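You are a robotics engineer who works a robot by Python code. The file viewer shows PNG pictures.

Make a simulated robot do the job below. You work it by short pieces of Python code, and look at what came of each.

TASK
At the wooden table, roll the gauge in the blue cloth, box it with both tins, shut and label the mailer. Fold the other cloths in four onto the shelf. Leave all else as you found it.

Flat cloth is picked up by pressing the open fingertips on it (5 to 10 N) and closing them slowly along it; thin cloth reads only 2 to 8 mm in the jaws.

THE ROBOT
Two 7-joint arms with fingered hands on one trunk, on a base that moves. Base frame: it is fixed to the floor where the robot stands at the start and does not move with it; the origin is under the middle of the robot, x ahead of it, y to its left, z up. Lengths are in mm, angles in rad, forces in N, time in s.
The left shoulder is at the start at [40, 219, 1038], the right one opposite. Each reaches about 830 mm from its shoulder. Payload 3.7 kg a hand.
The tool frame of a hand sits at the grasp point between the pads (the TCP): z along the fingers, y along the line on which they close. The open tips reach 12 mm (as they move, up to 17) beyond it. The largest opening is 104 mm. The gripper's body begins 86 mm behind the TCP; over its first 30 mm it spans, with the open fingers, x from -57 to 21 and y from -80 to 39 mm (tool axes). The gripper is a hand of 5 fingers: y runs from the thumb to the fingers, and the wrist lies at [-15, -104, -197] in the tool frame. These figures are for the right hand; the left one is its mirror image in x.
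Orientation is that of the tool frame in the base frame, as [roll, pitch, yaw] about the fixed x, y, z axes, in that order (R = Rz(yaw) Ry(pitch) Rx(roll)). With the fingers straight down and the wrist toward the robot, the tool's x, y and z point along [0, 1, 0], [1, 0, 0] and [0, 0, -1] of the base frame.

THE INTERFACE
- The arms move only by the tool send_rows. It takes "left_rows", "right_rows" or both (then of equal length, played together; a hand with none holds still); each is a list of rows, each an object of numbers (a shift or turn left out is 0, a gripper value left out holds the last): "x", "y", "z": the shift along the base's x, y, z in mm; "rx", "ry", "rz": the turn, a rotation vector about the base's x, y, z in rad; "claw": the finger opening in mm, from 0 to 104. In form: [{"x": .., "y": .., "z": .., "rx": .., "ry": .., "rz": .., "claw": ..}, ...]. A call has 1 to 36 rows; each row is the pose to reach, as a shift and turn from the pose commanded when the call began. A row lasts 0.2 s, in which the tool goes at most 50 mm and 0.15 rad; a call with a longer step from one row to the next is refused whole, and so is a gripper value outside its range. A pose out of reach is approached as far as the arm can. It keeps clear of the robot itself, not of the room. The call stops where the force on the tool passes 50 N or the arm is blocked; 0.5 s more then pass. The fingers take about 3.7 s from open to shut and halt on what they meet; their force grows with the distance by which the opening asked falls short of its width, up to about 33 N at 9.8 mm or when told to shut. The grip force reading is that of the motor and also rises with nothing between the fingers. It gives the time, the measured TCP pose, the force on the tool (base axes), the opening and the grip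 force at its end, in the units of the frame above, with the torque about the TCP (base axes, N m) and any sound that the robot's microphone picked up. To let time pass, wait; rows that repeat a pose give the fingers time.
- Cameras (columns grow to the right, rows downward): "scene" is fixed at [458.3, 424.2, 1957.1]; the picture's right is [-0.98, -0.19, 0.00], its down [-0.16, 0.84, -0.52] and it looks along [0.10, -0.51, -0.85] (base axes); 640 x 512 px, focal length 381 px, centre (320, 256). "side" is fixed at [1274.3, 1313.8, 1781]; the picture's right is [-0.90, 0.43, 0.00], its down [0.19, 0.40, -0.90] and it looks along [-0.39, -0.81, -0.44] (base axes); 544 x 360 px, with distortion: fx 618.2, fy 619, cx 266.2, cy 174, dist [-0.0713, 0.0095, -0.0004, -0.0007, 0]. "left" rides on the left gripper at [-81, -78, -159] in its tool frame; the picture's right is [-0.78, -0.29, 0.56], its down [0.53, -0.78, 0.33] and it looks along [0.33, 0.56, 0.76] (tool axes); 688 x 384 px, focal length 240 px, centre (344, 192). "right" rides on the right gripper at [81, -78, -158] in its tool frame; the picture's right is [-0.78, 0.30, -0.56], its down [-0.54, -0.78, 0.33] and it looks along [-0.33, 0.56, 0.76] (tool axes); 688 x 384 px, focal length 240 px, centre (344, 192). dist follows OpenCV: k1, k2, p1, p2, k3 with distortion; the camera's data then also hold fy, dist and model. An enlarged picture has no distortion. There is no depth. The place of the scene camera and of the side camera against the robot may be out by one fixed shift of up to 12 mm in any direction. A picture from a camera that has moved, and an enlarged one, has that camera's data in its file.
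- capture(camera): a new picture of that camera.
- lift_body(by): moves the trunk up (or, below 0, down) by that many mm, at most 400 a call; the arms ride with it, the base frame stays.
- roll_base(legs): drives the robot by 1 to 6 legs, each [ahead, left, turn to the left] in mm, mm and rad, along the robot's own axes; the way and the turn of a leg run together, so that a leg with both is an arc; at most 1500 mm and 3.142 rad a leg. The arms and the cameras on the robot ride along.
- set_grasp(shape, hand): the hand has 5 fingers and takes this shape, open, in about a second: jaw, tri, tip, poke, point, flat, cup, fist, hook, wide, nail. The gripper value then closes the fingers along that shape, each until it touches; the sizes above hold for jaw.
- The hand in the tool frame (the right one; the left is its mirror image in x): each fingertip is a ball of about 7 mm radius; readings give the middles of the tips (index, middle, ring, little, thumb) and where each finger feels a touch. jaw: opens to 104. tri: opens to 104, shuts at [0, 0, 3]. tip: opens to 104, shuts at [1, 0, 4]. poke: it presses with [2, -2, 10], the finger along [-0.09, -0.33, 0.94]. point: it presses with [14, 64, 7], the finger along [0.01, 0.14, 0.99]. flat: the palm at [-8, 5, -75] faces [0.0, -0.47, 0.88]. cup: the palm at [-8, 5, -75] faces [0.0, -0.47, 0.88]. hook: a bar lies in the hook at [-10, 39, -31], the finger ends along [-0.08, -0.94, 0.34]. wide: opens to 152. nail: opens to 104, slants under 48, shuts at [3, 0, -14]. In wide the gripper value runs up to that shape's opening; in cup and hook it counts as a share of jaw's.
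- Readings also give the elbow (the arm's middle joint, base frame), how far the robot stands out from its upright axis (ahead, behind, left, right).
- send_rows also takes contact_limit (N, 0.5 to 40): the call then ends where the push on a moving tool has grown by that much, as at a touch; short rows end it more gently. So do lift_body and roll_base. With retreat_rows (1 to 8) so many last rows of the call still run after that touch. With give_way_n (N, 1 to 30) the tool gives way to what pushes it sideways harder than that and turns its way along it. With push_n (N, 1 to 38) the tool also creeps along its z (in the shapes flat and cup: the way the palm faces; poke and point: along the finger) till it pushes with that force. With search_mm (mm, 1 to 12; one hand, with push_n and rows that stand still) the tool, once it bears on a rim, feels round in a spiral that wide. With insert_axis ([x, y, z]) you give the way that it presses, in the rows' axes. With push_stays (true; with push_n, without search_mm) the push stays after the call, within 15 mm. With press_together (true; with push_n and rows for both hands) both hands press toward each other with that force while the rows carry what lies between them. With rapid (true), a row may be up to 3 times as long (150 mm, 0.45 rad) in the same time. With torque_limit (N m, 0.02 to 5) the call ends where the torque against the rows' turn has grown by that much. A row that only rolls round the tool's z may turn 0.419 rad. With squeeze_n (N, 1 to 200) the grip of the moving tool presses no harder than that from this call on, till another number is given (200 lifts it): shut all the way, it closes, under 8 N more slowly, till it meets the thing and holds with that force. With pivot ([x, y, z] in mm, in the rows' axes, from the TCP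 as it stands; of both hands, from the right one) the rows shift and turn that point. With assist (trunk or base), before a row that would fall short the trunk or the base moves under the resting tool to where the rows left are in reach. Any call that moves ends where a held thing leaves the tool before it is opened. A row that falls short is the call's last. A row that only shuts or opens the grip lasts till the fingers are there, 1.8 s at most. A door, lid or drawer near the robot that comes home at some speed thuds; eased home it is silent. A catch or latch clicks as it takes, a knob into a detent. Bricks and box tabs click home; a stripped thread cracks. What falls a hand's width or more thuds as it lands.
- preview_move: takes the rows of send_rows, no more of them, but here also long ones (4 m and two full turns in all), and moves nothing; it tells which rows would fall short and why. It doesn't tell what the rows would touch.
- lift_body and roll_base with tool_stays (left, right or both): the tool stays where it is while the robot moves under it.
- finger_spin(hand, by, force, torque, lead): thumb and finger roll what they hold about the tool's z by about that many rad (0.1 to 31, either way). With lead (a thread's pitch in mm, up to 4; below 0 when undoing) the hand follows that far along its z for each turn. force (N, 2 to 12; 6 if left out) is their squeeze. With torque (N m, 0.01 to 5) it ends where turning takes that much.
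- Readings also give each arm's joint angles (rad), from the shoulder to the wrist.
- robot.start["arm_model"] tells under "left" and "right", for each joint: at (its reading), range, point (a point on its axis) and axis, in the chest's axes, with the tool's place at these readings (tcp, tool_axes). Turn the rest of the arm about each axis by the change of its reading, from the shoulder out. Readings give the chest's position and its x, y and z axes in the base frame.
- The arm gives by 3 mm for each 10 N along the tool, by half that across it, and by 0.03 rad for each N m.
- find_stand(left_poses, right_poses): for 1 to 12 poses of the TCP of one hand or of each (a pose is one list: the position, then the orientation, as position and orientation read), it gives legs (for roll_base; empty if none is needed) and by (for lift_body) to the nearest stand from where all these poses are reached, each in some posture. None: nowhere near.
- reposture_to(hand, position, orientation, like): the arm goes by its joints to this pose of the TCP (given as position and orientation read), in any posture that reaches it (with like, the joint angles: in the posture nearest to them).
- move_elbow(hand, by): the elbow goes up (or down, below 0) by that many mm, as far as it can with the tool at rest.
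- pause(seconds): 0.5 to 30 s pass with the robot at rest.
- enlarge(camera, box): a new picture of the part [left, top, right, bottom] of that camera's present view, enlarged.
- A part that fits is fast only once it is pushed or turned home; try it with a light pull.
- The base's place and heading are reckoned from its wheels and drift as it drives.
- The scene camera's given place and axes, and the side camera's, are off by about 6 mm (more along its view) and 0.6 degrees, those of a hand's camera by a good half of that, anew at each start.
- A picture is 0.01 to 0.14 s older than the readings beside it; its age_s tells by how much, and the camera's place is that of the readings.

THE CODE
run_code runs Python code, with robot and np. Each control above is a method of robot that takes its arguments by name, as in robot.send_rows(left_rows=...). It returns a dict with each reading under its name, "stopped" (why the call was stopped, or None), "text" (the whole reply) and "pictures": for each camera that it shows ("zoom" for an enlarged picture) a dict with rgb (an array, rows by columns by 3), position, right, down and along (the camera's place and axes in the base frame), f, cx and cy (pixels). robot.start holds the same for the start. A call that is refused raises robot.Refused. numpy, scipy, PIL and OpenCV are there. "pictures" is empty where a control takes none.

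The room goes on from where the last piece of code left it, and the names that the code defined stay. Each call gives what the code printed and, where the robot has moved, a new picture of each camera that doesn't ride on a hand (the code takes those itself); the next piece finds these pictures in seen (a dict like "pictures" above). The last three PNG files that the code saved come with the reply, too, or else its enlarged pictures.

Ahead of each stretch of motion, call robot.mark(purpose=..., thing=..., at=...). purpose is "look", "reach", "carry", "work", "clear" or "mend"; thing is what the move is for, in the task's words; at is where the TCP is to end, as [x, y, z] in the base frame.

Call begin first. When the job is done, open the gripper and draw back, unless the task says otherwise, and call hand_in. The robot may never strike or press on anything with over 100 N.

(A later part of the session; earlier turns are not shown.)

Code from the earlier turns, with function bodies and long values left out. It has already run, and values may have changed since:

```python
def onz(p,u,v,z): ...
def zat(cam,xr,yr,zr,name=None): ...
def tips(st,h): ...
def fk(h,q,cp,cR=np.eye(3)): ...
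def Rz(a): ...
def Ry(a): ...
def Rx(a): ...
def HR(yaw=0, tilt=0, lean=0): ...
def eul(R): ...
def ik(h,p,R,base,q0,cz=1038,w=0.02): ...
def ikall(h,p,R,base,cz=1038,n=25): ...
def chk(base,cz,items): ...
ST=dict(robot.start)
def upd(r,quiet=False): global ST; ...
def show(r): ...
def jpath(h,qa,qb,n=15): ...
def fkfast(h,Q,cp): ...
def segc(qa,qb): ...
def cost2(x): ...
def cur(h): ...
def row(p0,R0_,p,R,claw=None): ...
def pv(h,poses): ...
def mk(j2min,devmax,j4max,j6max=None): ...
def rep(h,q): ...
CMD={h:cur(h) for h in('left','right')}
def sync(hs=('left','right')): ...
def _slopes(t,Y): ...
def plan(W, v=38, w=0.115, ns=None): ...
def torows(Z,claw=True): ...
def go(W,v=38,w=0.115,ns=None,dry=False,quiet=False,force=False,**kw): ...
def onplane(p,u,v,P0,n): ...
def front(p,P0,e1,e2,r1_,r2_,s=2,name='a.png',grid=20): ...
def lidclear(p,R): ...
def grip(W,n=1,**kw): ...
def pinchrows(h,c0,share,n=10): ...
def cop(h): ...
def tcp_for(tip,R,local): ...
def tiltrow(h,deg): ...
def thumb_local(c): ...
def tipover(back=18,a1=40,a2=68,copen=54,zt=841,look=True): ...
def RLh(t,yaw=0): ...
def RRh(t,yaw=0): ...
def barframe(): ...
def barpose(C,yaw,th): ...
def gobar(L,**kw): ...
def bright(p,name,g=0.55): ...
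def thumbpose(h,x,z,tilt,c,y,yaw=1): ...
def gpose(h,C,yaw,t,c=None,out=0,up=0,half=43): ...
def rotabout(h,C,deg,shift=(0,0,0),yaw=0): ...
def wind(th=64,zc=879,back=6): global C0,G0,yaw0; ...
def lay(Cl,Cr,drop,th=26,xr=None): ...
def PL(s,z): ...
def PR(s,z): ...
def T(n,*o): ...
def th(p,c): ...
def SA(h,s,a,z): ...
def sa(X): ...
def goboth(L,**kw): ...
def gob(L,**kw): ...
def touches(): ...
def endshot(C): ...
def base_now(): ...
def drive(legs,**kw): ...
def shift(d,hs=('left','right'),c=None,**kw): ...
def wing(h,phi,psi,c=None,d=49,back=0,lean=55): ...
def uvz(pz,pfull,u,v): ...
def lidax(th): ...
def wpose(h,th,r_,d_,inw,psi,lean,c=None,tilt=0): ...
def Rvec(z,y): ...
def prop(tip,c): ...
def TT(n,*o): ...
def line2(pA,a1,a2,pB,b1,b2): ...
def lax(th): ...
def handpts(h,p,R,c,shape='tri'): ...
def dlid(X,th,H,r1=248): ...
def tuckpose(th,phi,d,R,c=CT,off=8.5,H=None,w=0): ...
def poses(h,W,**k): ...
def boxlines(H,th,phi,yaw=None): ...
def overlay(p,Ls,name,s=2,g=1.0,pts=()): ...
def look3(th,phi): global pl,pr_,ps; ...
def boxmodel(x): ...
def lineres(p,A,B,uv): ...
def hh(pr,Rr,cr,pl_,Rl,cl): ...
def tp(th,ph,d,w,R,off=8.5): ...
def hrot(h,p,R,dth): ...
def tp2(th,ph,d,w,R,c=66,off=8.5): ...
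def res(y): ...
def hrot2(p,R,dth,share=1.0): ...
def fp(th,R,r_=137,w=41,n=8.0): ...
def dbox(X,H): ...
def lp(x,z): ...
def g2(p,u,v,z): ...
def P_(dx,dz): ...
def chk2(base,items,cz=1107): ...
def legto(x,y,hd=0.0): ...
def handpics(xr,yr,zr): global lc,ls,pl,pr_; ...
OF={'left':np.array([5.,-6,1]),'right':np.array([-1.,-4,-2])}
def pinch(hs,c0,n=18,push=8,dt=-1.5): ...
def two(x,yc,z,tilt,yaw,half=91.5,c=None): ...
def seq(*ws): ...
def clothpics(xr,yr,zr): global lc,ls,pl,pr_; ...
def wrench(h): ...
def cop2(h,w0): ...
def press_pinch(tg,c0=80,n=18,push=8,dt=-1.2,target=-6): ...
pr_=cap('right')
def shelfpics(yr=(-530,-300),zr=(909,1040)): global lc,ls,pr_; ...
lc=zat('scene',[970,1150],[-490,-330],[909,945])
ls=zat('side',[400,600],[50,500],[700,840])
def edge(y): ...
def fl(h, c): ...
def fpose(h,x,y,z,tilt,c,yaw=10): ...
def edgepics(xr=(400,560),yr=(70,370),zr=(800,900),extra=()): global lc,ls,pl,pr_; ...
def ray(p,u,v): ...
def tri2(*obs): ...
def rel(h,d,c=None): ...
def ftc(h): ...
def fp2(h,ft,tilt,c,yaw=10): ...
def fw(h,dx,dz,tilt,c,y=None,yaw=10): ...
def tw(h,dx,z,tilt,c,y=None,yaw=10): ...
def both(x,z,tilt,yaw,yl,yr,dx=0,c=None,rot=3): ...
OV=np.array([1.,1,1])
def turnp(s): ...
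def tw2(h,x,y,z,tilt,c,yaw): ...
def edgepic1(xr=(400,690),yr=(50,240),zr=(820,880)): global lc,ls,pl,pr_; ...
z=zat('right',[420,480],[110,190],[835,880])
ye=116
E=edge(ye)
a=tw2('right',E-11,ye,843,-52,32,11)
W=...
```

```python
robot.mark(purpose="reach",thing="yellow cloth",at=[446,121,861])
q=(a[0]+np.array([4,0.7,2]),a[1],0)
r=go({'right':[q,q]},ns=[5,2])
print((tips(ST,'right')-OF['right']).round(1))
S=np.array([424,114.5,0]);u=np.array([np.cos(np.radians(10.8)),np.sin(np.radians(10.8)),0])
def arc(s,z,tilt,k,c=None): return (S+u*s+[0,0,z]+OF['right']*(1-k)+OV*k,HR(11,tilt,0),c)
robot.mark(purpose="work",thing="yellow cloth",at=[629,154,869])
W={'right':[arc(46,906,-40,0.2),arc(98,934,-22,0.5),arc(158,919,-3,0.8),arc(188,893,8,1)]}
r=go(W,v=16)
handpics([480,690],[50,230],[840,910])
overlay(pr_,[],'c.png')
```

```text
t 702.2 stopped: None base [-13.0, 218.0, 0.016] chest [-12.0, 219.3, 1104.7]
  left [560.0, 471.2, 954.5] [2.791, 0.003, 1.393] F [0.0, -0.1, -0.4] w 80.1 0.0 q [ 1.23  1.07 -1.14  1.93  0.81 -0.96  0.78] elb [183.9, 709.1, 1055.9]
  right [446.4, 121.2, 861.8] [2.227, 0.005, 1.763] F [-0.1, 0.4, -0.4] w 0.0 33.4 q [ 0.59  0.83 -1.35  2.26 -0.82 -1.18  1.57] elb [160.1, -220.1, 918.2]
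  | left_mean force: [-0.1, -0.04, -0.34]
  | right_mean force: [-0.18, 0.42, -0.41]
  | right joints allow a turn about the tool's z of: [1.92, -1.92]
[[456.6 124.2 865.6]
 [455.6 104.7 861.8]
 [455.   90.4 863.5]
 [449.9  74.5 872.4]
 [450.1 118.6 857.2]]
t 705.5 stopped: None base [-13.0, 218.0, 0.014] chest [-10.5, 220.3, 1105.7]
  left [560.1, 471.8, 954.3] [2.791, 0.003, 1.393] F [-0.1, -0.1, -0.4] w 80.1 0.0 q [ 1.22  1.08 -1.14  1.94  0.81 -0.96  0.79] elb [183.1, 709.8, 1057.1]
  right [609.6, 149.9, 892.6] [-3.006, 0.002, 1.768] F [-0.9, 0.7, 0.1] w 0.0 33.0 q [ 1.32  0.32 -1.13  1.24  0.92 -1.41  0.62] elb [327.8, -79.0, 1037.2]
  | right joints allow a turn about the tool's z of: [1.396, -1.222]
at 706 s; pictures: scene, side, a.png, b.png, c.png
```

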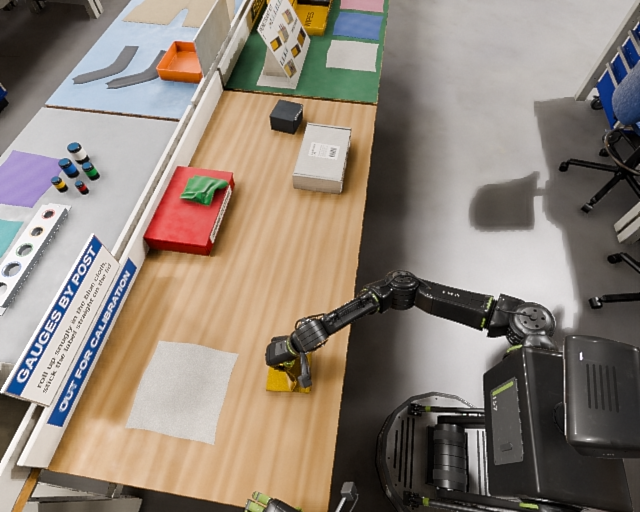

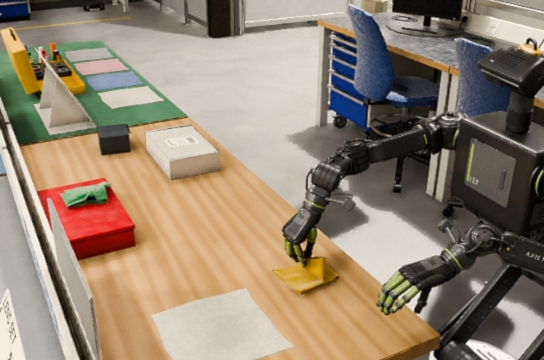

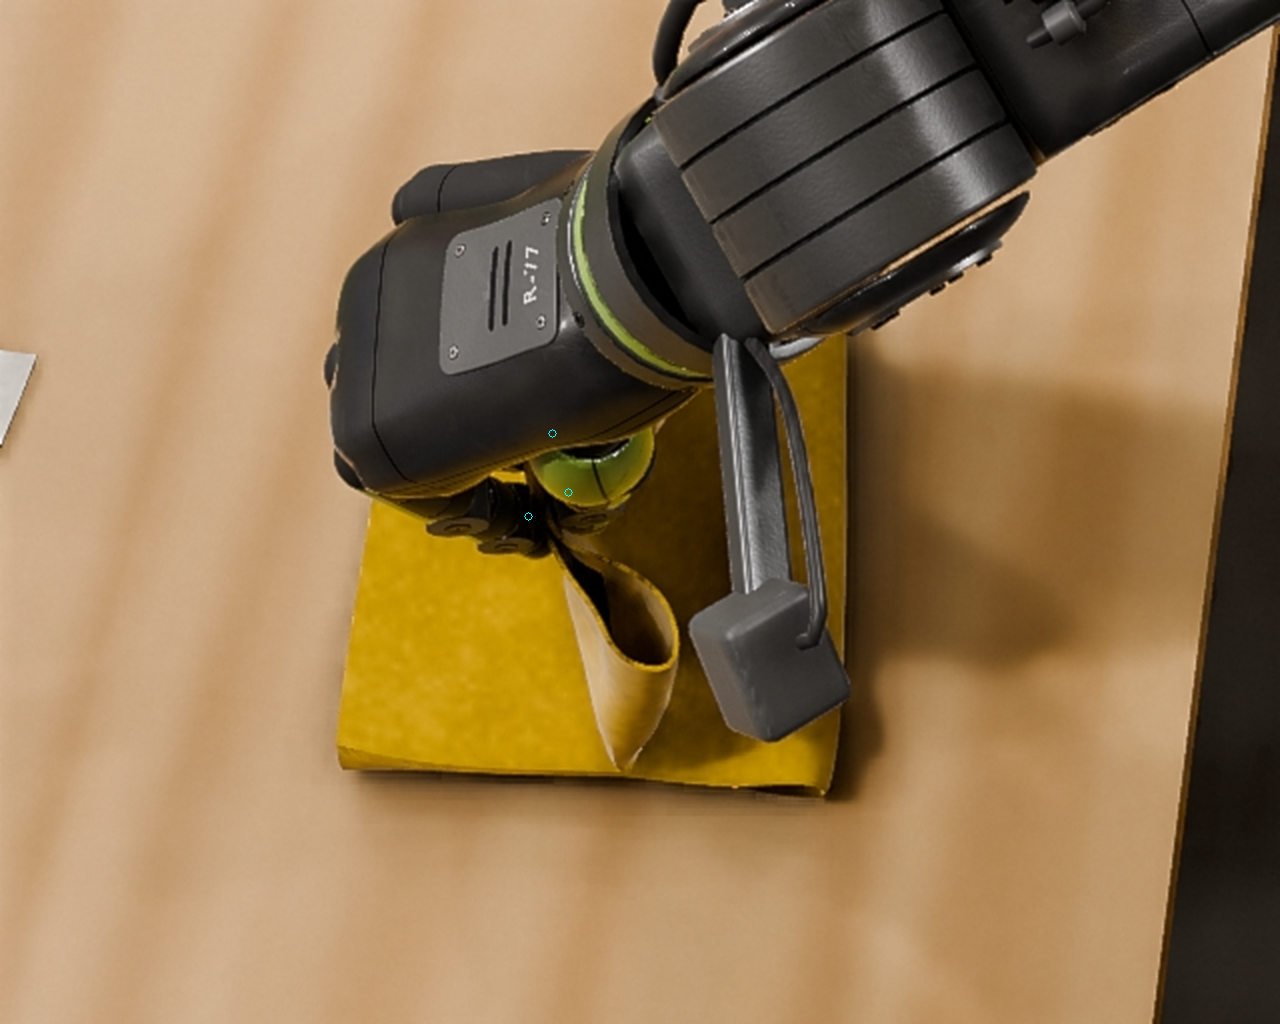

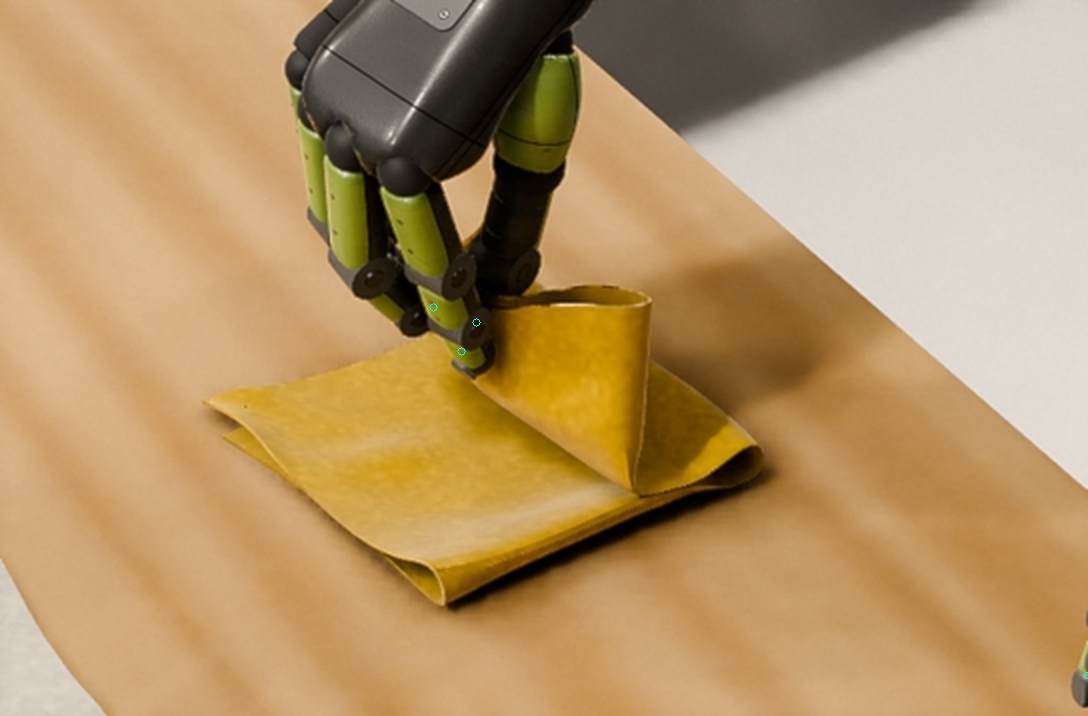

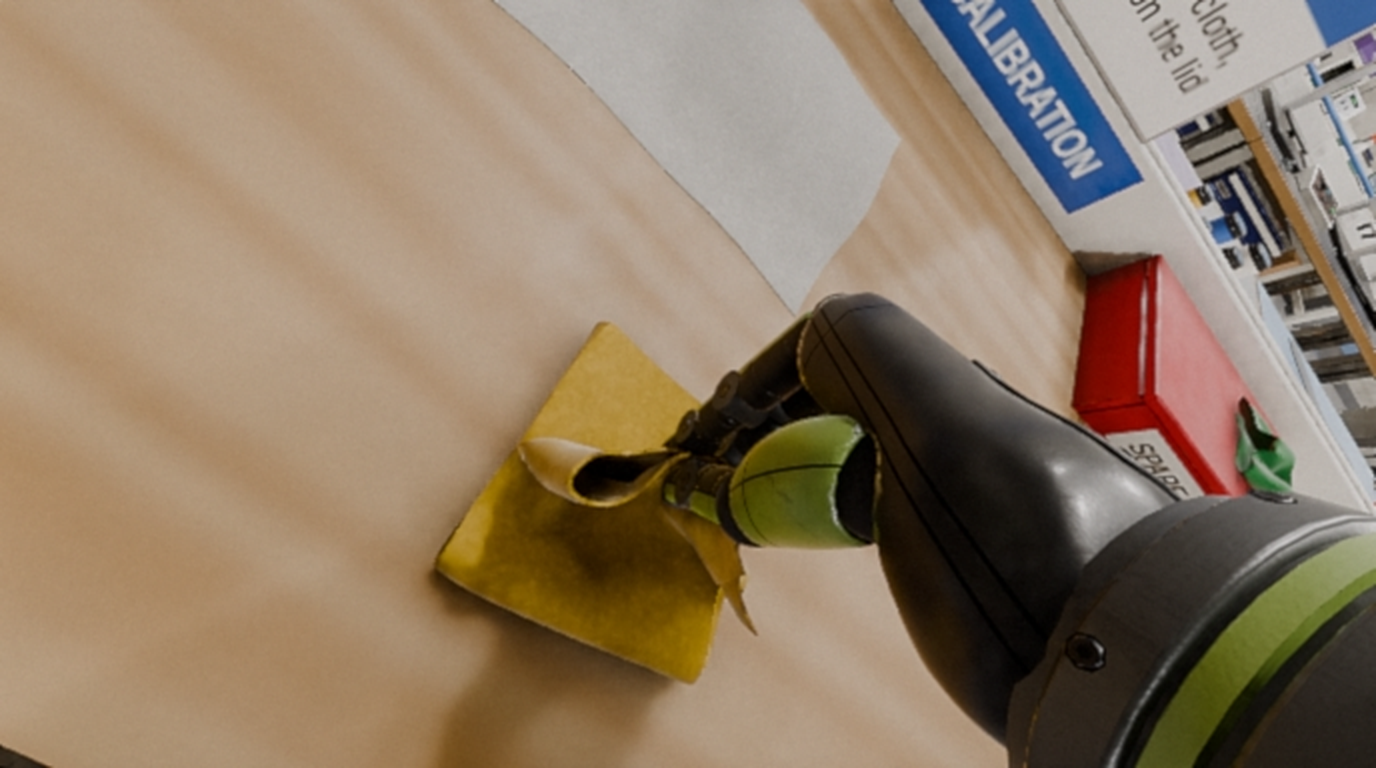

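```python
for n,(u,v,z) in dict(far_fold=(338,755,850),fold2L=(832,785,852),fold2R=(848,345,850),kink=(625,768,852)).items(): print(n,onz(lc,u/2,v/2,z).round())
for n,(u,v,z) in dict(far_fold=(443,590,846),far_top=(205,402,845),far_bot=(223,436,841),fold2L=(763,460,850),kink=(637,492,852)).items(): print(n,onz(ls,u/2,v/2,z).round())
print(tri2((lc,650,668),(ls,648,300)))
W={'right':[arc(208,870,18,1)]}
go(W,dry=True)
```

```text
far_fold [656. 213. 850.]
fold2L [531. 196. 852.]
fold2R [549.  84. 850.]
kink [583. 202. 852.]
far_fold [653. 211. 846.]
far_top [674.  90. 845.]
far_bot [675. 104. 841.]
fold2L [533. 199. 850.]
kink [579. 199. 852.]
(array([574.84, 191.87, 917.22]), [0.7, 0.7])
Traceback (most recent call last):
  File "code302", line 5, in <module>
    go(W,dry=True)
    ~~^^^^^^^^^^^^
  File "code29", line 39, in go
    assert n<=36,('too many rows',n)
           ^^^^^
AssertionError: ('too many rows', 6036)
at 706 s; pictures: none, as the robot has not moved
```

```python
UU=np.array([np.cos(np.radians(10.8)),np.sin(np.radians(10.8)),0])
def arc(s,z,tilt,k,c=None,lat=0): return (S+UU*s+np.array([-UU[1],UU[0],0])*lat+[0,0,z]+OF['right']*(1-k)+OV*k,HR(11,tilt,0),c)
W={'right':[arc(213,871,18,1)]}
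print(W['right'][0][0])
r=go(W,v=10)
handpics([480,690],[50,230],[840,910])
overlay(pr_,[],'c.png')
```

```text
[634.23 155.41 872.  ]
t 707.1 stopped: None base [-13.0, 218.0, 0.014] chest [-10.5, 220.3, 1105.7]
  left [560.0, 471.5, 954.5] [2.791, 0.003, 1.393] F [-0.1, 0.0, -0.4] w 80.1 0.0 q [ 1.22  1.07 -1.14  1.94  0.81 -0.96  0.79] elb [183.1, 709.8, 1057.1]
  right [634.1, 154.3, 870.5] [-2.834, 0.001, 1.763] F [-1.1, 0.6, 0.0] w 0.0 32.8 q [ 1.39  0.11 -1.12  0.76  1.   -1.4   0.39] elb [342.3, -14.2, 1057.1]
  | right joints allow a turn about the tool's z of: [0.698, -0.524]
at 707 s; pictures: scene, side, a.png, b.png, c.png
```

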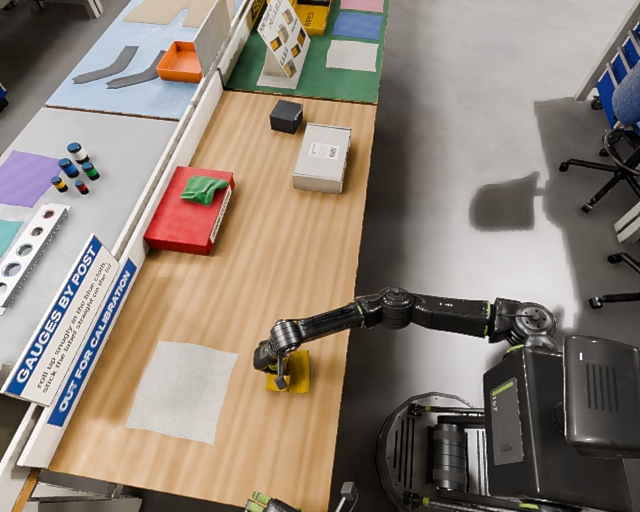

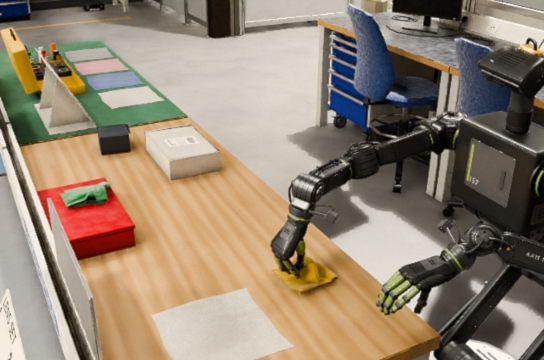

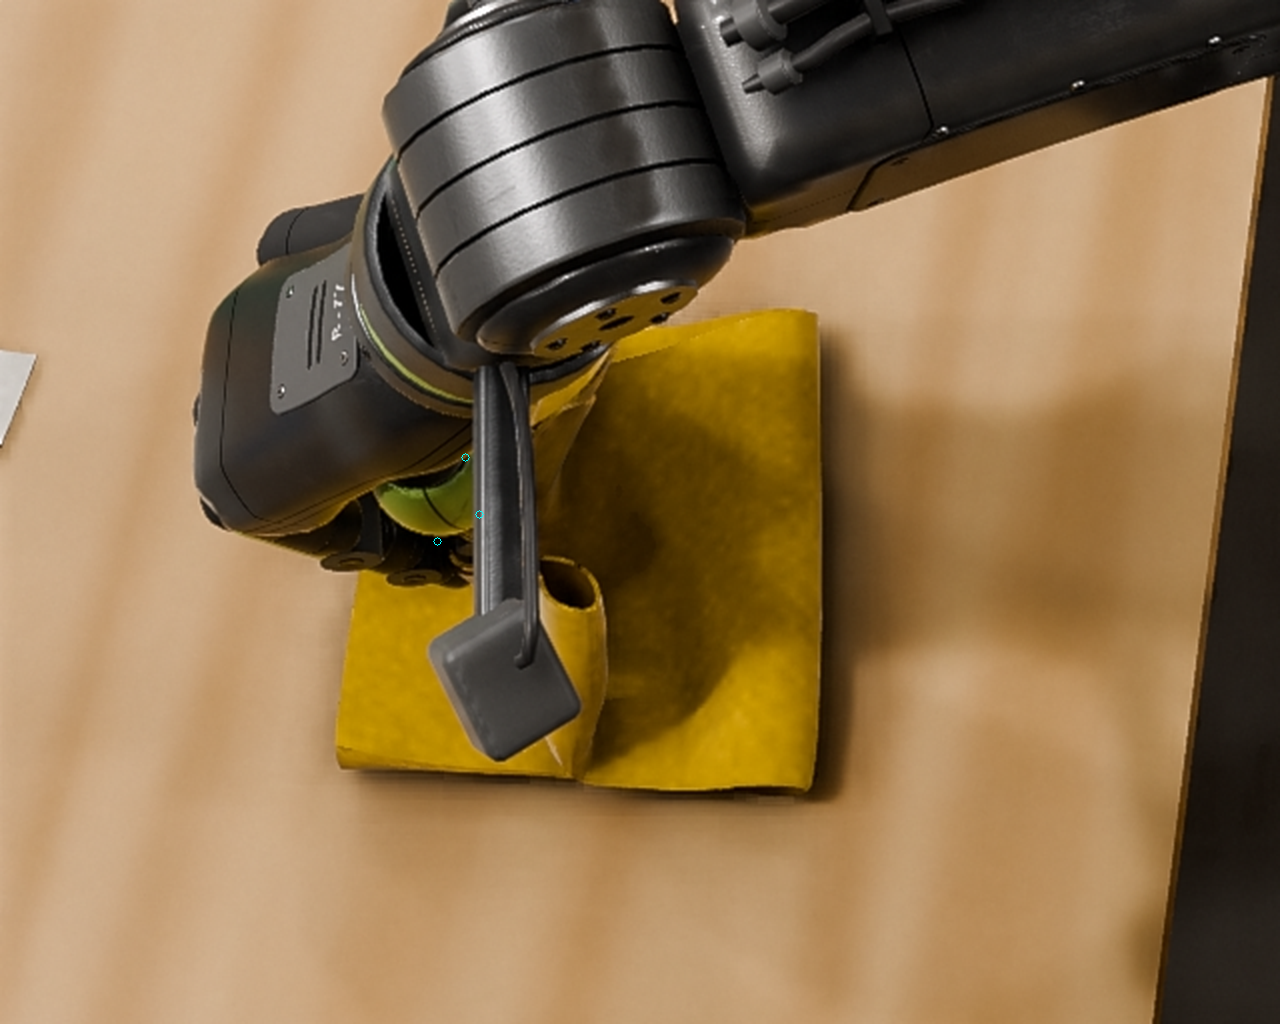

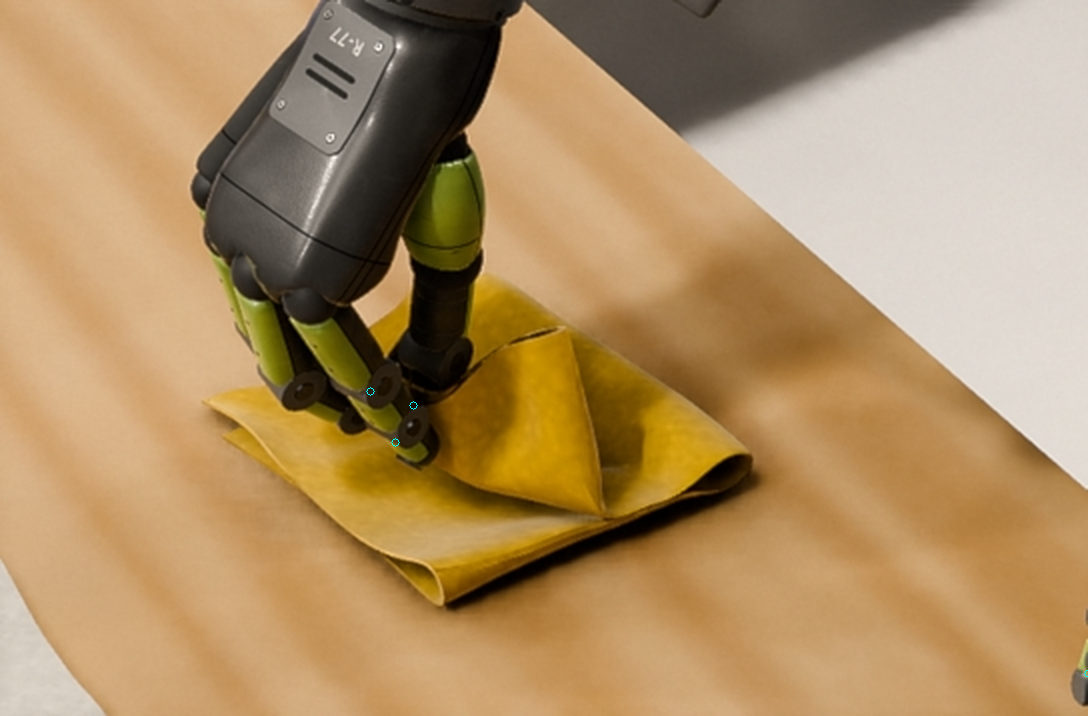

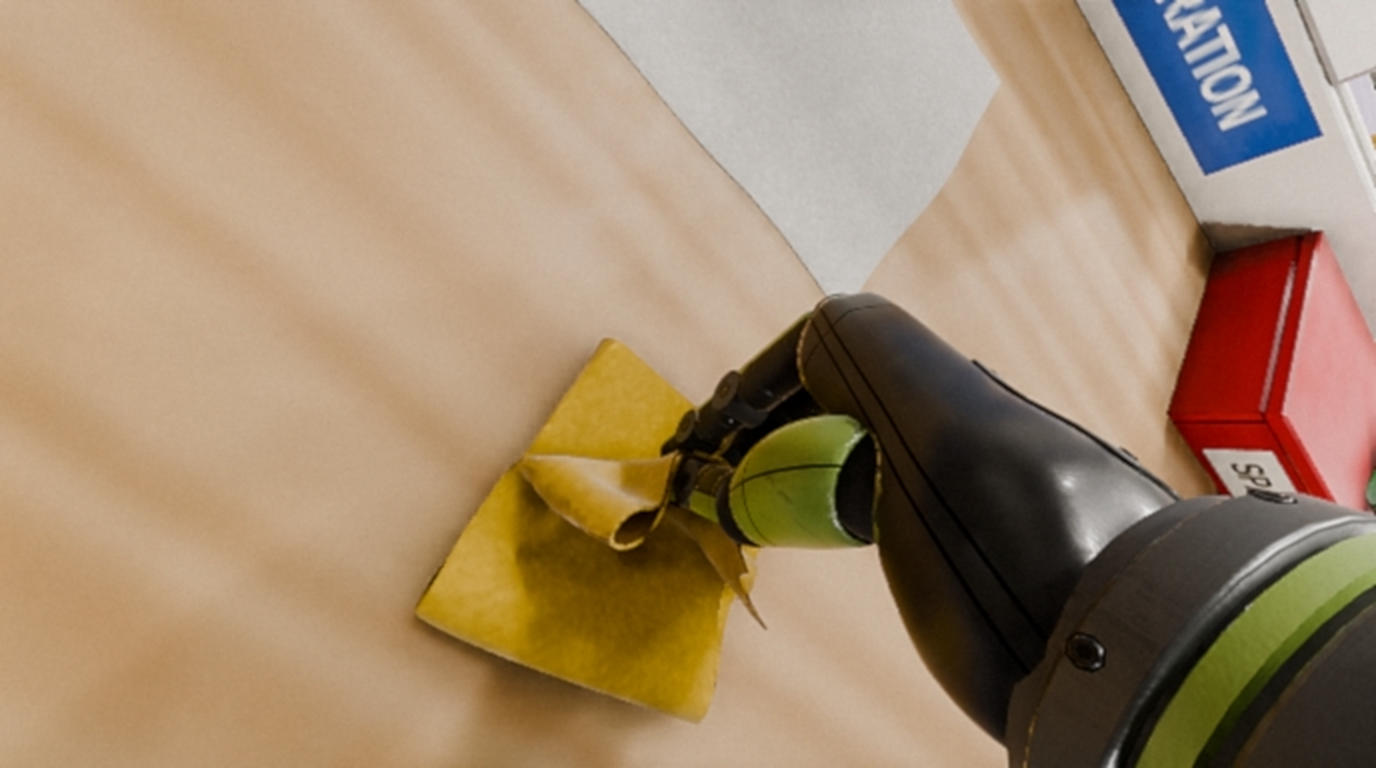

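```python
def arct(s,z,tilt,c,lat=0):
    R=HR(11,tilt,0);return (tcp_for(S+UU*s+np.array([-UU[1],UU[0],0])*lat+[0,0,z]+OV,R,thumb_local(c)),R,c)
print(tips(ST,'right')-OV)
W={'right':[arct(210,866,11,30),arct(226,861,4,48)]}
r=go(W,v=10,ns=[6,4])
handpics([480,690],[50,230],[840,910])
overlay(pr_,[],'c.png')
```

```text
[[637.89 160.95 861.14]
 [635.38 139.68 866.06]
 [638.38 126.01 869.75]
 [646.63 112.75 880.37]
 [627.97 153.83 867.5 ]]
t 709.6 stopped: None base [-13.0, 218.0, 0.016] chest [-10.4, 220.4, 1105.7]
  left [560.1, 471.8, 954.4] [2.791, 0.003, 1.393] F [-0.1, 0.0, -0.3] w 80.1 0.1 q [ 1.22  1.07 -1.14  1.94  0.81 -0.96  0.79] elb [183.1, 709.8, 1057.1]
  right [677.6, 163.2, 861.2] [-3.077, 0.002, 1.765] F [-0.7, 0.7, -0.1] w 47.3 0.1 q [ 1.33  0.14 -1.13  0.82  0.87 -1.16  0.45] elb [338.1, -22.0, 1040.1]
  | right joints allow a turn about the tool's z of: [0.873, -0.524]
at 710 s; pictures: scene, side, a.png, b.png, c.png
```

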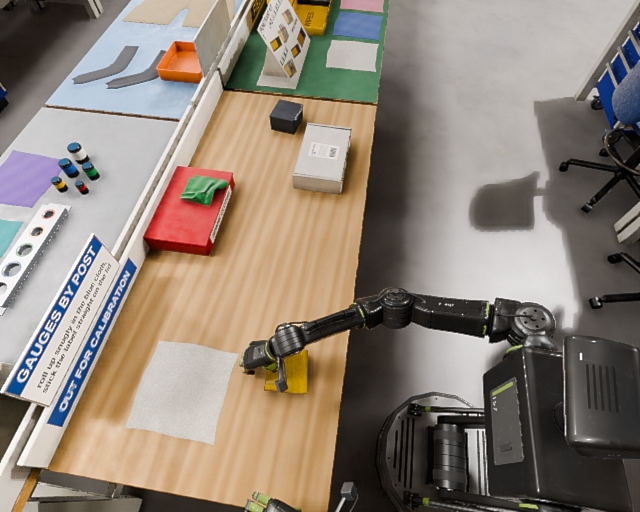

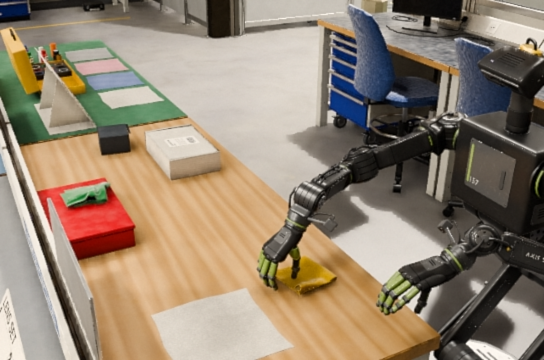

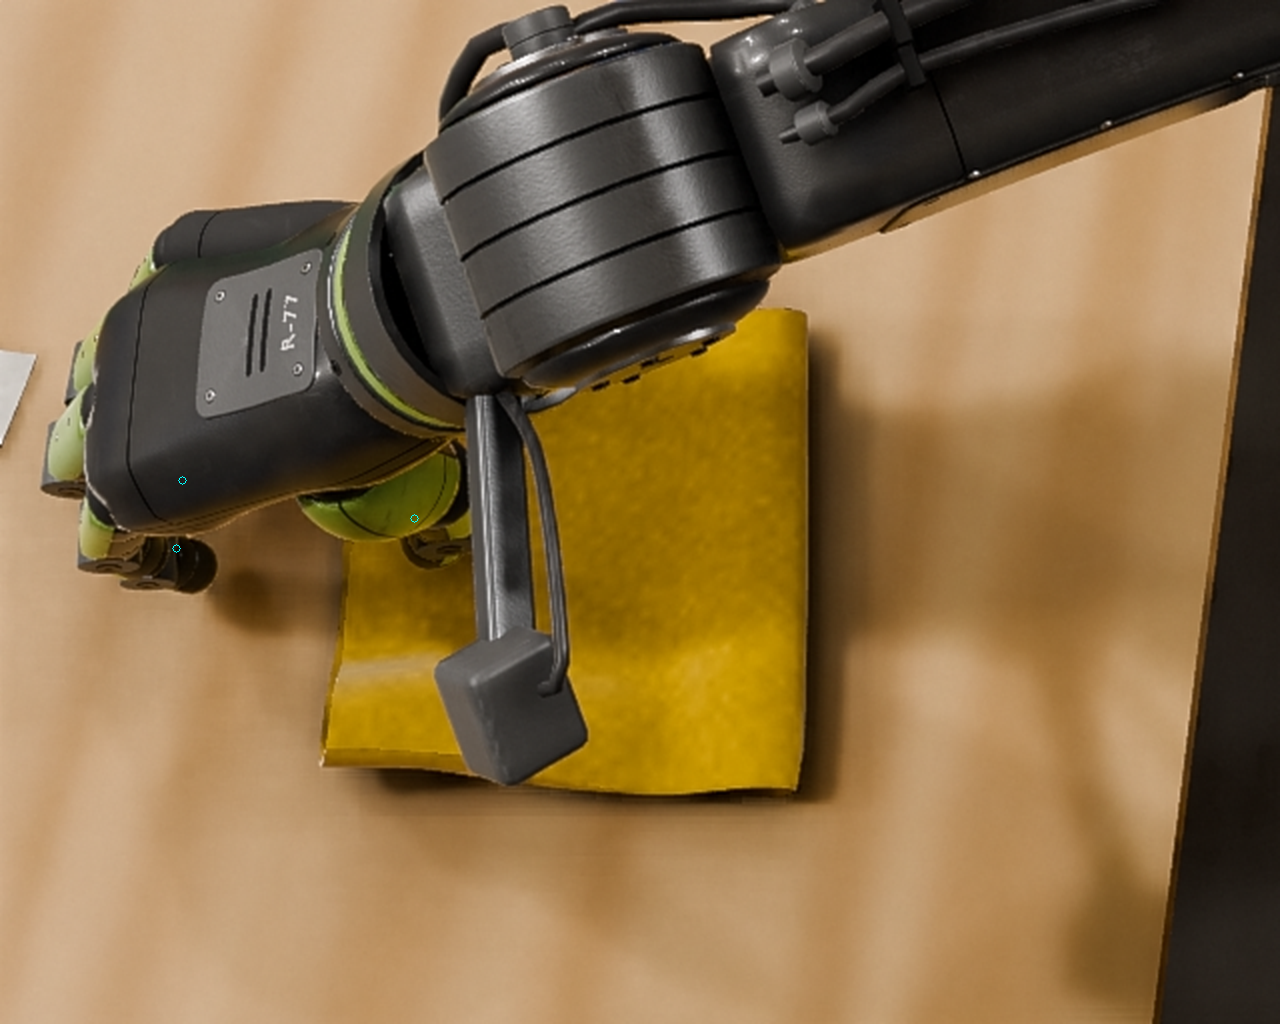

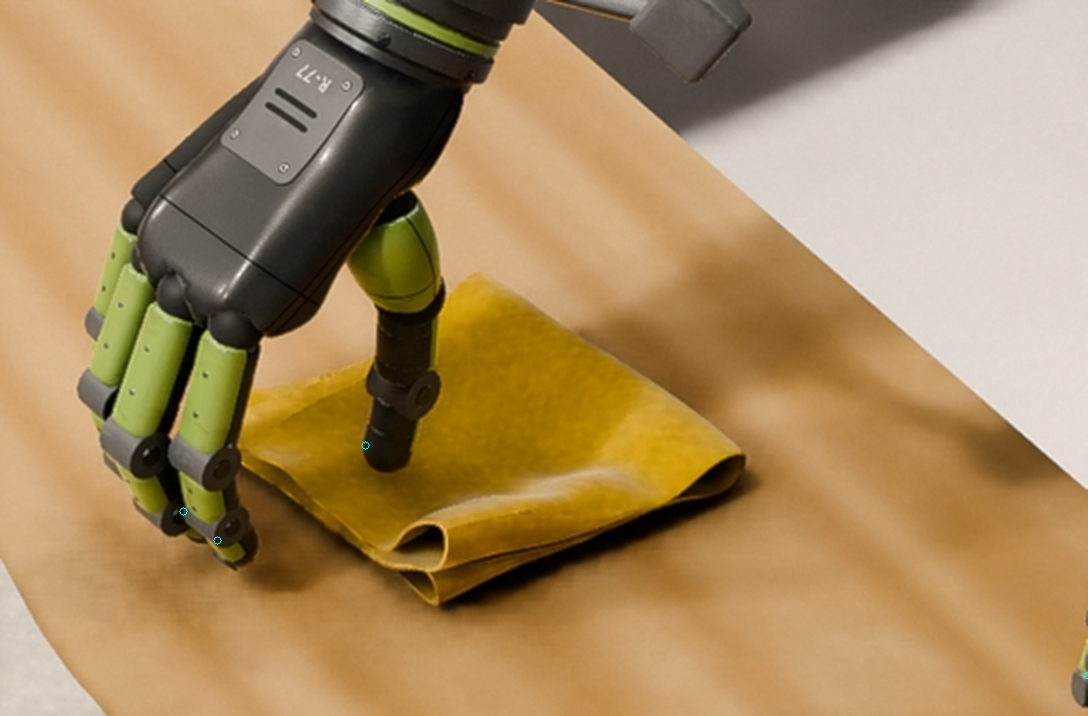

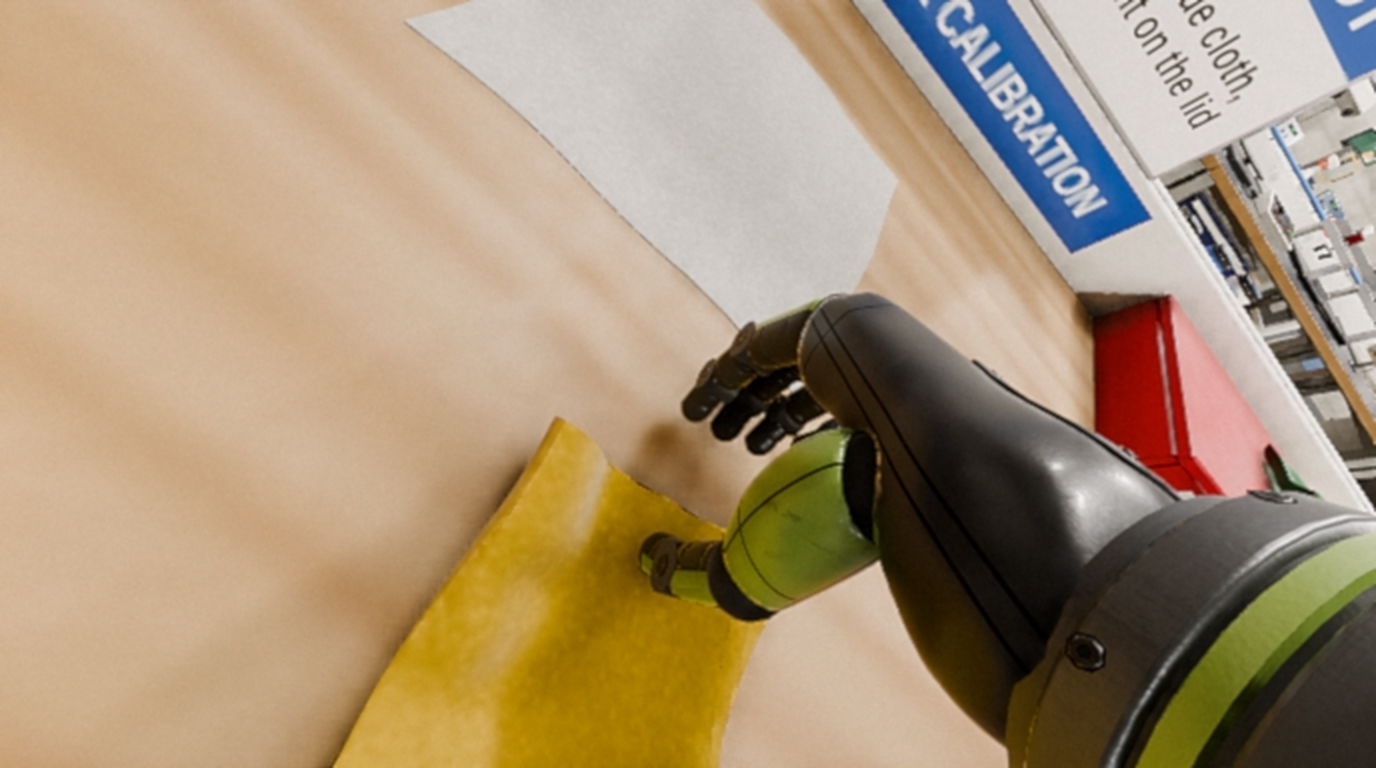

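```python
robot.mark(purpose="reach",thing="yellow cloth",at=[620,152,856])
W={'right':[arct(216,873,2,48),arct(180,873,0,48),arct(169,857,-0.3,48)]}
r=go(W,v=25,ns=[2,2,2])
w0=wrench('right')
r=go({'right':[(CMD['right'][0],CMD['right'][1],None)]},ns=[6],push_n=4)
print(cop2('right',w0),tips(ST,'right').round(1))
handpics([480,690],[50,230],[840,910])
overlay(pr_,[],'c.png')
```

```text
t 711.1 stopped: None base [-13.0, 218.0, 0.016] chest [-10.6, 220.0, 1105.3]
  left [560.1, 471.7, 954.3] [2.791, 0.003, 1.393] F [-0.2, 0.0, -0.4] w 80.1 0.0 q [ 1.22  1.07 -1.14  1.93  0.81 -0.96  0.79] elb [183.1, 709.8, 1057.1]
  right [621.8, 151.8, 858.8] [3.134, 0.003, 1.765] F [-0.5, 0.3, 0.3] w 47.3 0.1 q [ 1.24  0.37 -1.18  1.33  0.78 -1.23  0.72] elb [318.0, -94.0, 1015.1]
  | right joints allow a turn about the tool's z of: [1.396, -1.222]
t 712.5 stopped: None base [-13.0, 218.0, 0.016] chest [-11.1, 220.0, 1105.2]
  left [559.8, 471.8, 954.6] [2.791, 0.003, 1.393] F [-0.2, 0.1, -0.4] w 80.1 0.0 q [ 1.22  1.07 -1.14  1.93  0.81 -0.96  0.79] elb [183.1, 709.8, 1057.1]
  right [621.4, 152.8, 853.0] [3.131, 0.003, 1.766] F [-0.9, 0.3, 3.2] w 47.3 0.0 q [ 1.23  0.36 -1.18  1.32  0.77 -1.22  0.72] elb [317.0, -94.2, 1011.0]
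  | left_mean force: [-0.27, 0.02, -0.37]
  | right_mean force: [-0.57, 0.28, 0.96]
  | right joints allow a turn about the tool's z of: [1.396, -1.222]
(np.float64(31.796212593299096), np.float64(2.9000000000000004)) [[650.6 164.5 848.6]
 [653.8 147.4 849.3]
 [658.2 132.  853.6]
 [663.2 116.5 865.1]
 [590.5 146.4 849.7]]
at 713 s; pictures: scene, side, a.png, b.png, c.png
```

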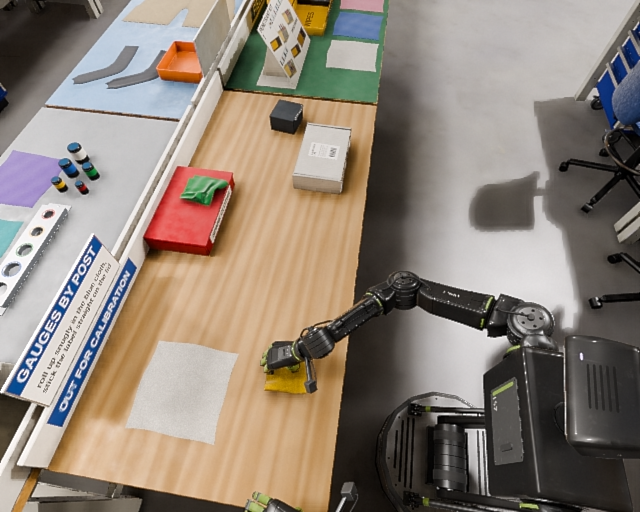

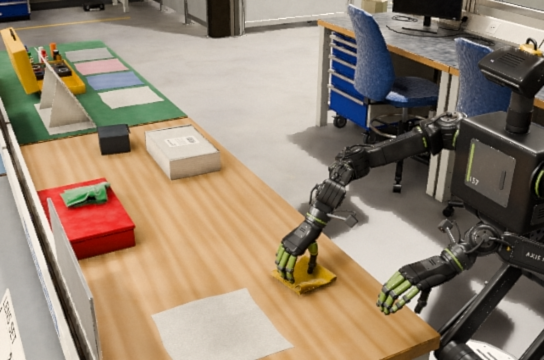

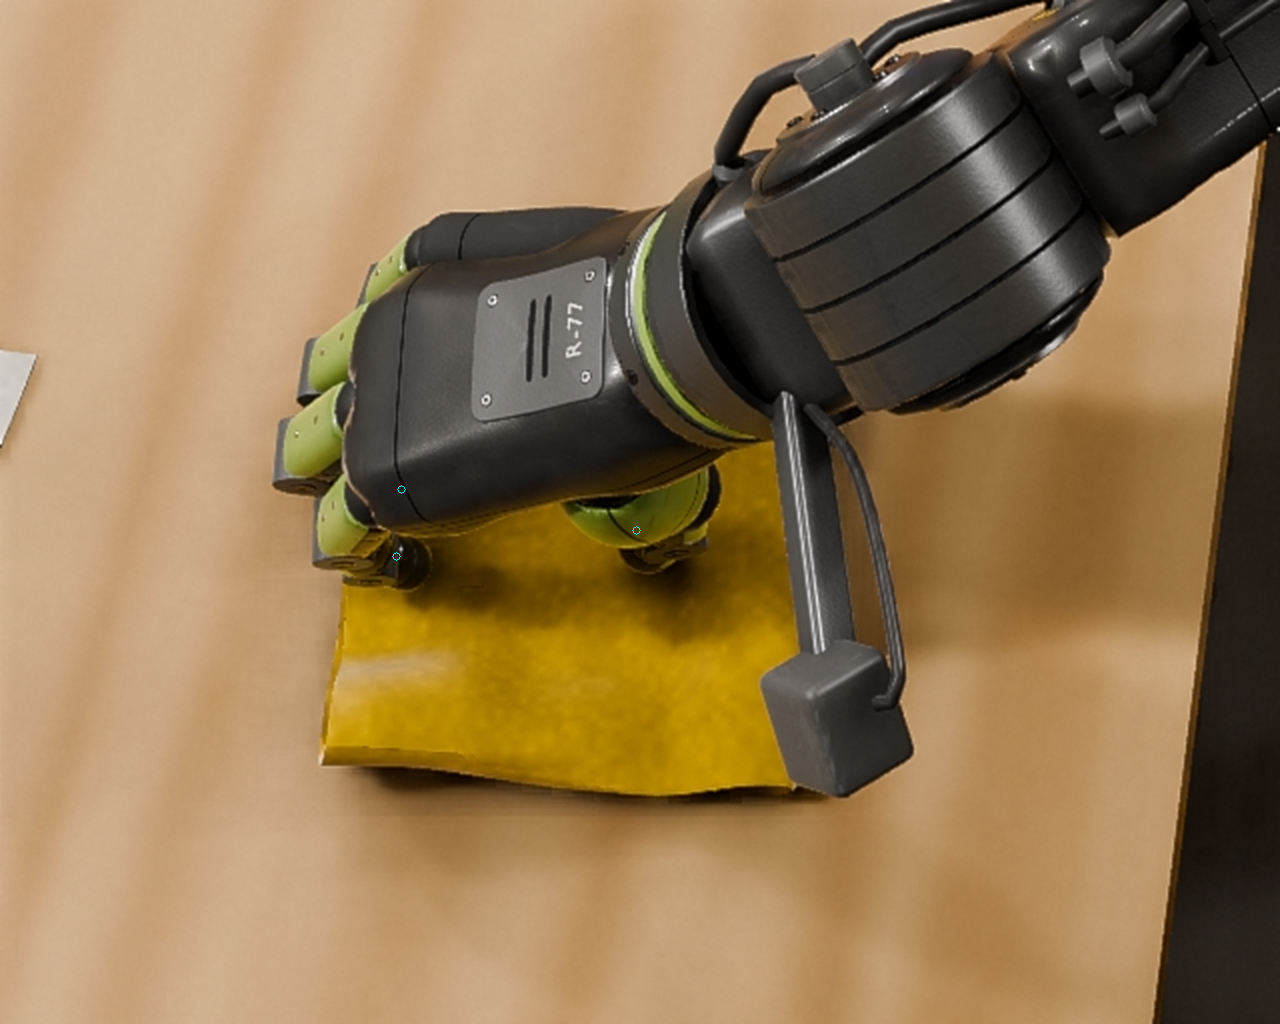

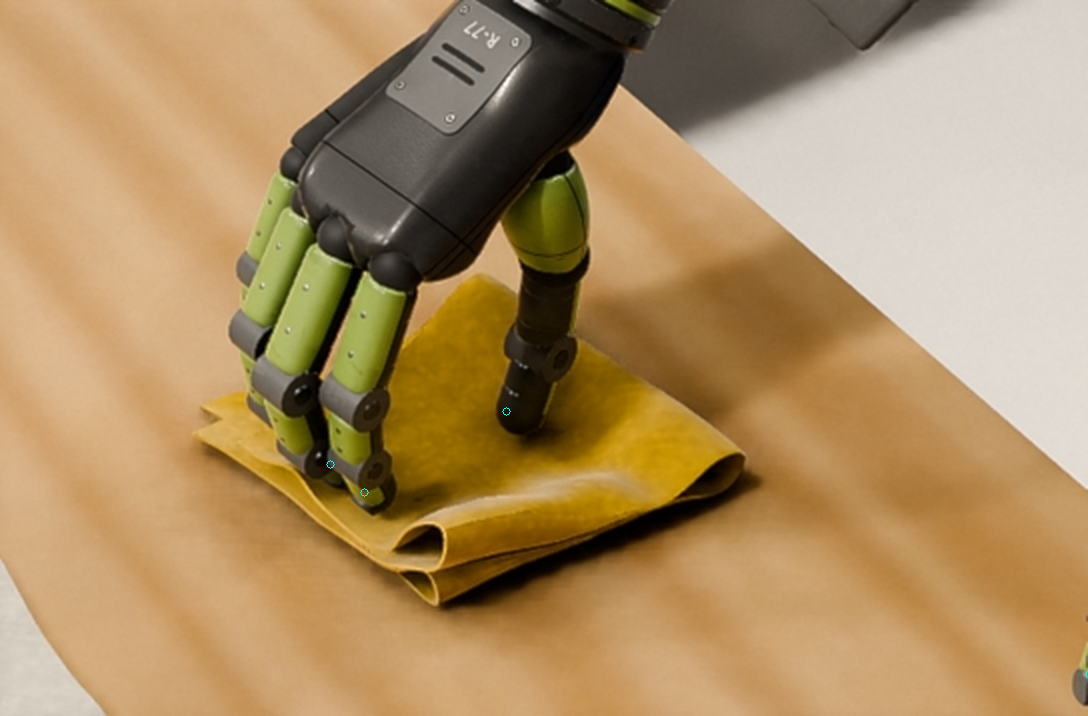

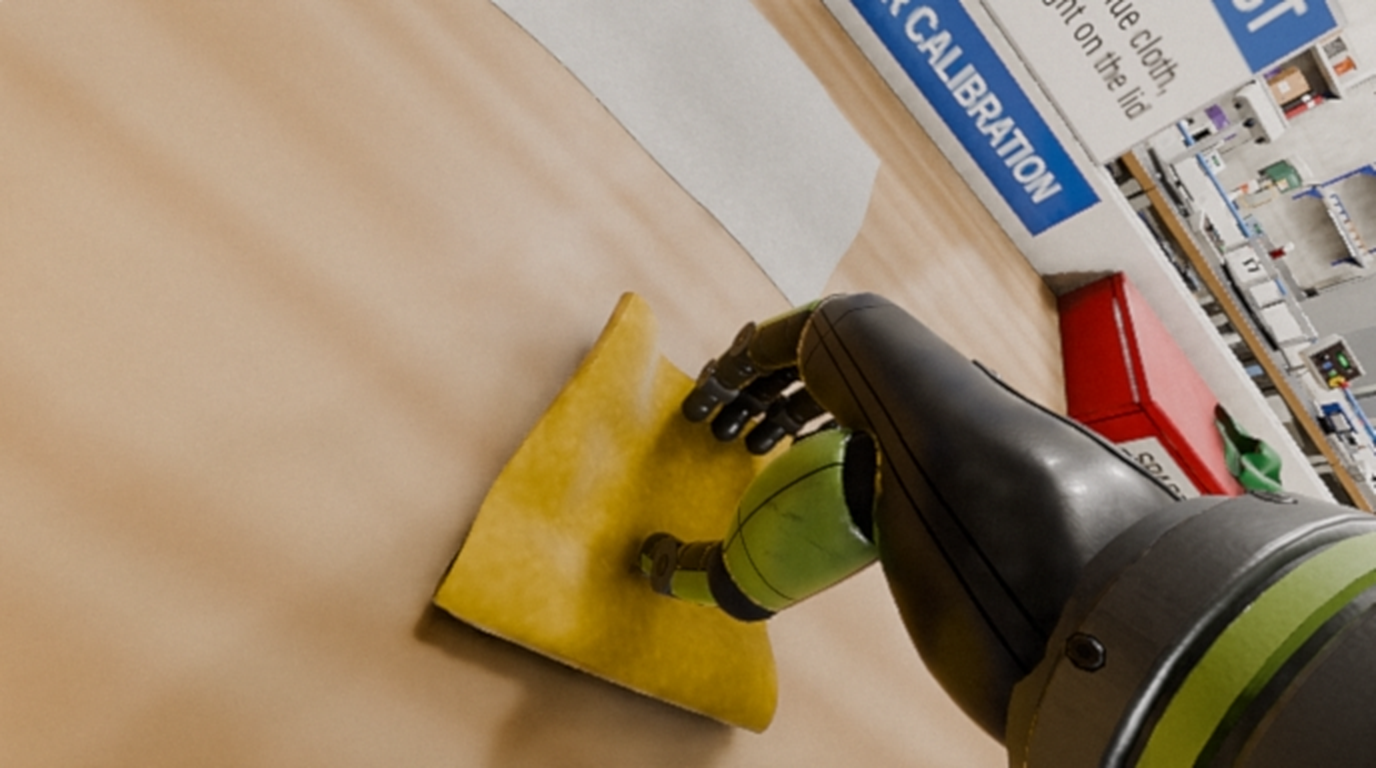

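```python
robot.mark(purpose="carry",thing="yellow cloth",at=[486,130,852])
p0=cur('right')[0];CMD['right']=(p0.copy(),HR(11,-0.3,0))
e=(p0+np.array([-136,-22,0]),HR(3,-1.4,0),None)
r=go({'right':[(p0,HR(11,-1.5,0),None),e]},ns=[2,10],push_n=4)
print(cop2('right',w0),tips(ST,'right').round(1))
handpics([400,570],[40,220],[840,910])
overlay(pr_,[],'c.png')
```

```text
t 715.4 stopped: None base [-13.0, 218.0, 0.016] chest [-11.5, 219.9, 1105.2]
  left [560.0, 471.7, 954.4] [2.791, 0.003, 1.393] F [-0.4, 0.1, -0.3] w 80.1 0.1 q [ 1.22  1.07 -1.14  1.93  0.81 -0.96  0.79] elb [183.1, 709.8, 1057.1]
  right [486.8, 130.9, 852.3] [3.11, 0.0, 1.627] F [1.4, 0.9, 6.6] w 46.8 0.0 q [ 1.07  0.59 -1.17  1.98  0.6  -1.55  1.14] elb [273.9, -158.9, 981.0]
  | right joints allow a turn about the tool's z of: [1.92, -3.84]
(np.float64(0.01580727970342226), np.float64(6.3)) [[517.8 138.6 847.4]
 [518.2 121.  849.2]
 [520.4 105.2 853.5]
 [522.9  89.1 865. ]
 [455.4 128.8 848.3]]
at 715 s; pictures: scene, side, a.png, b.png, c.png
```

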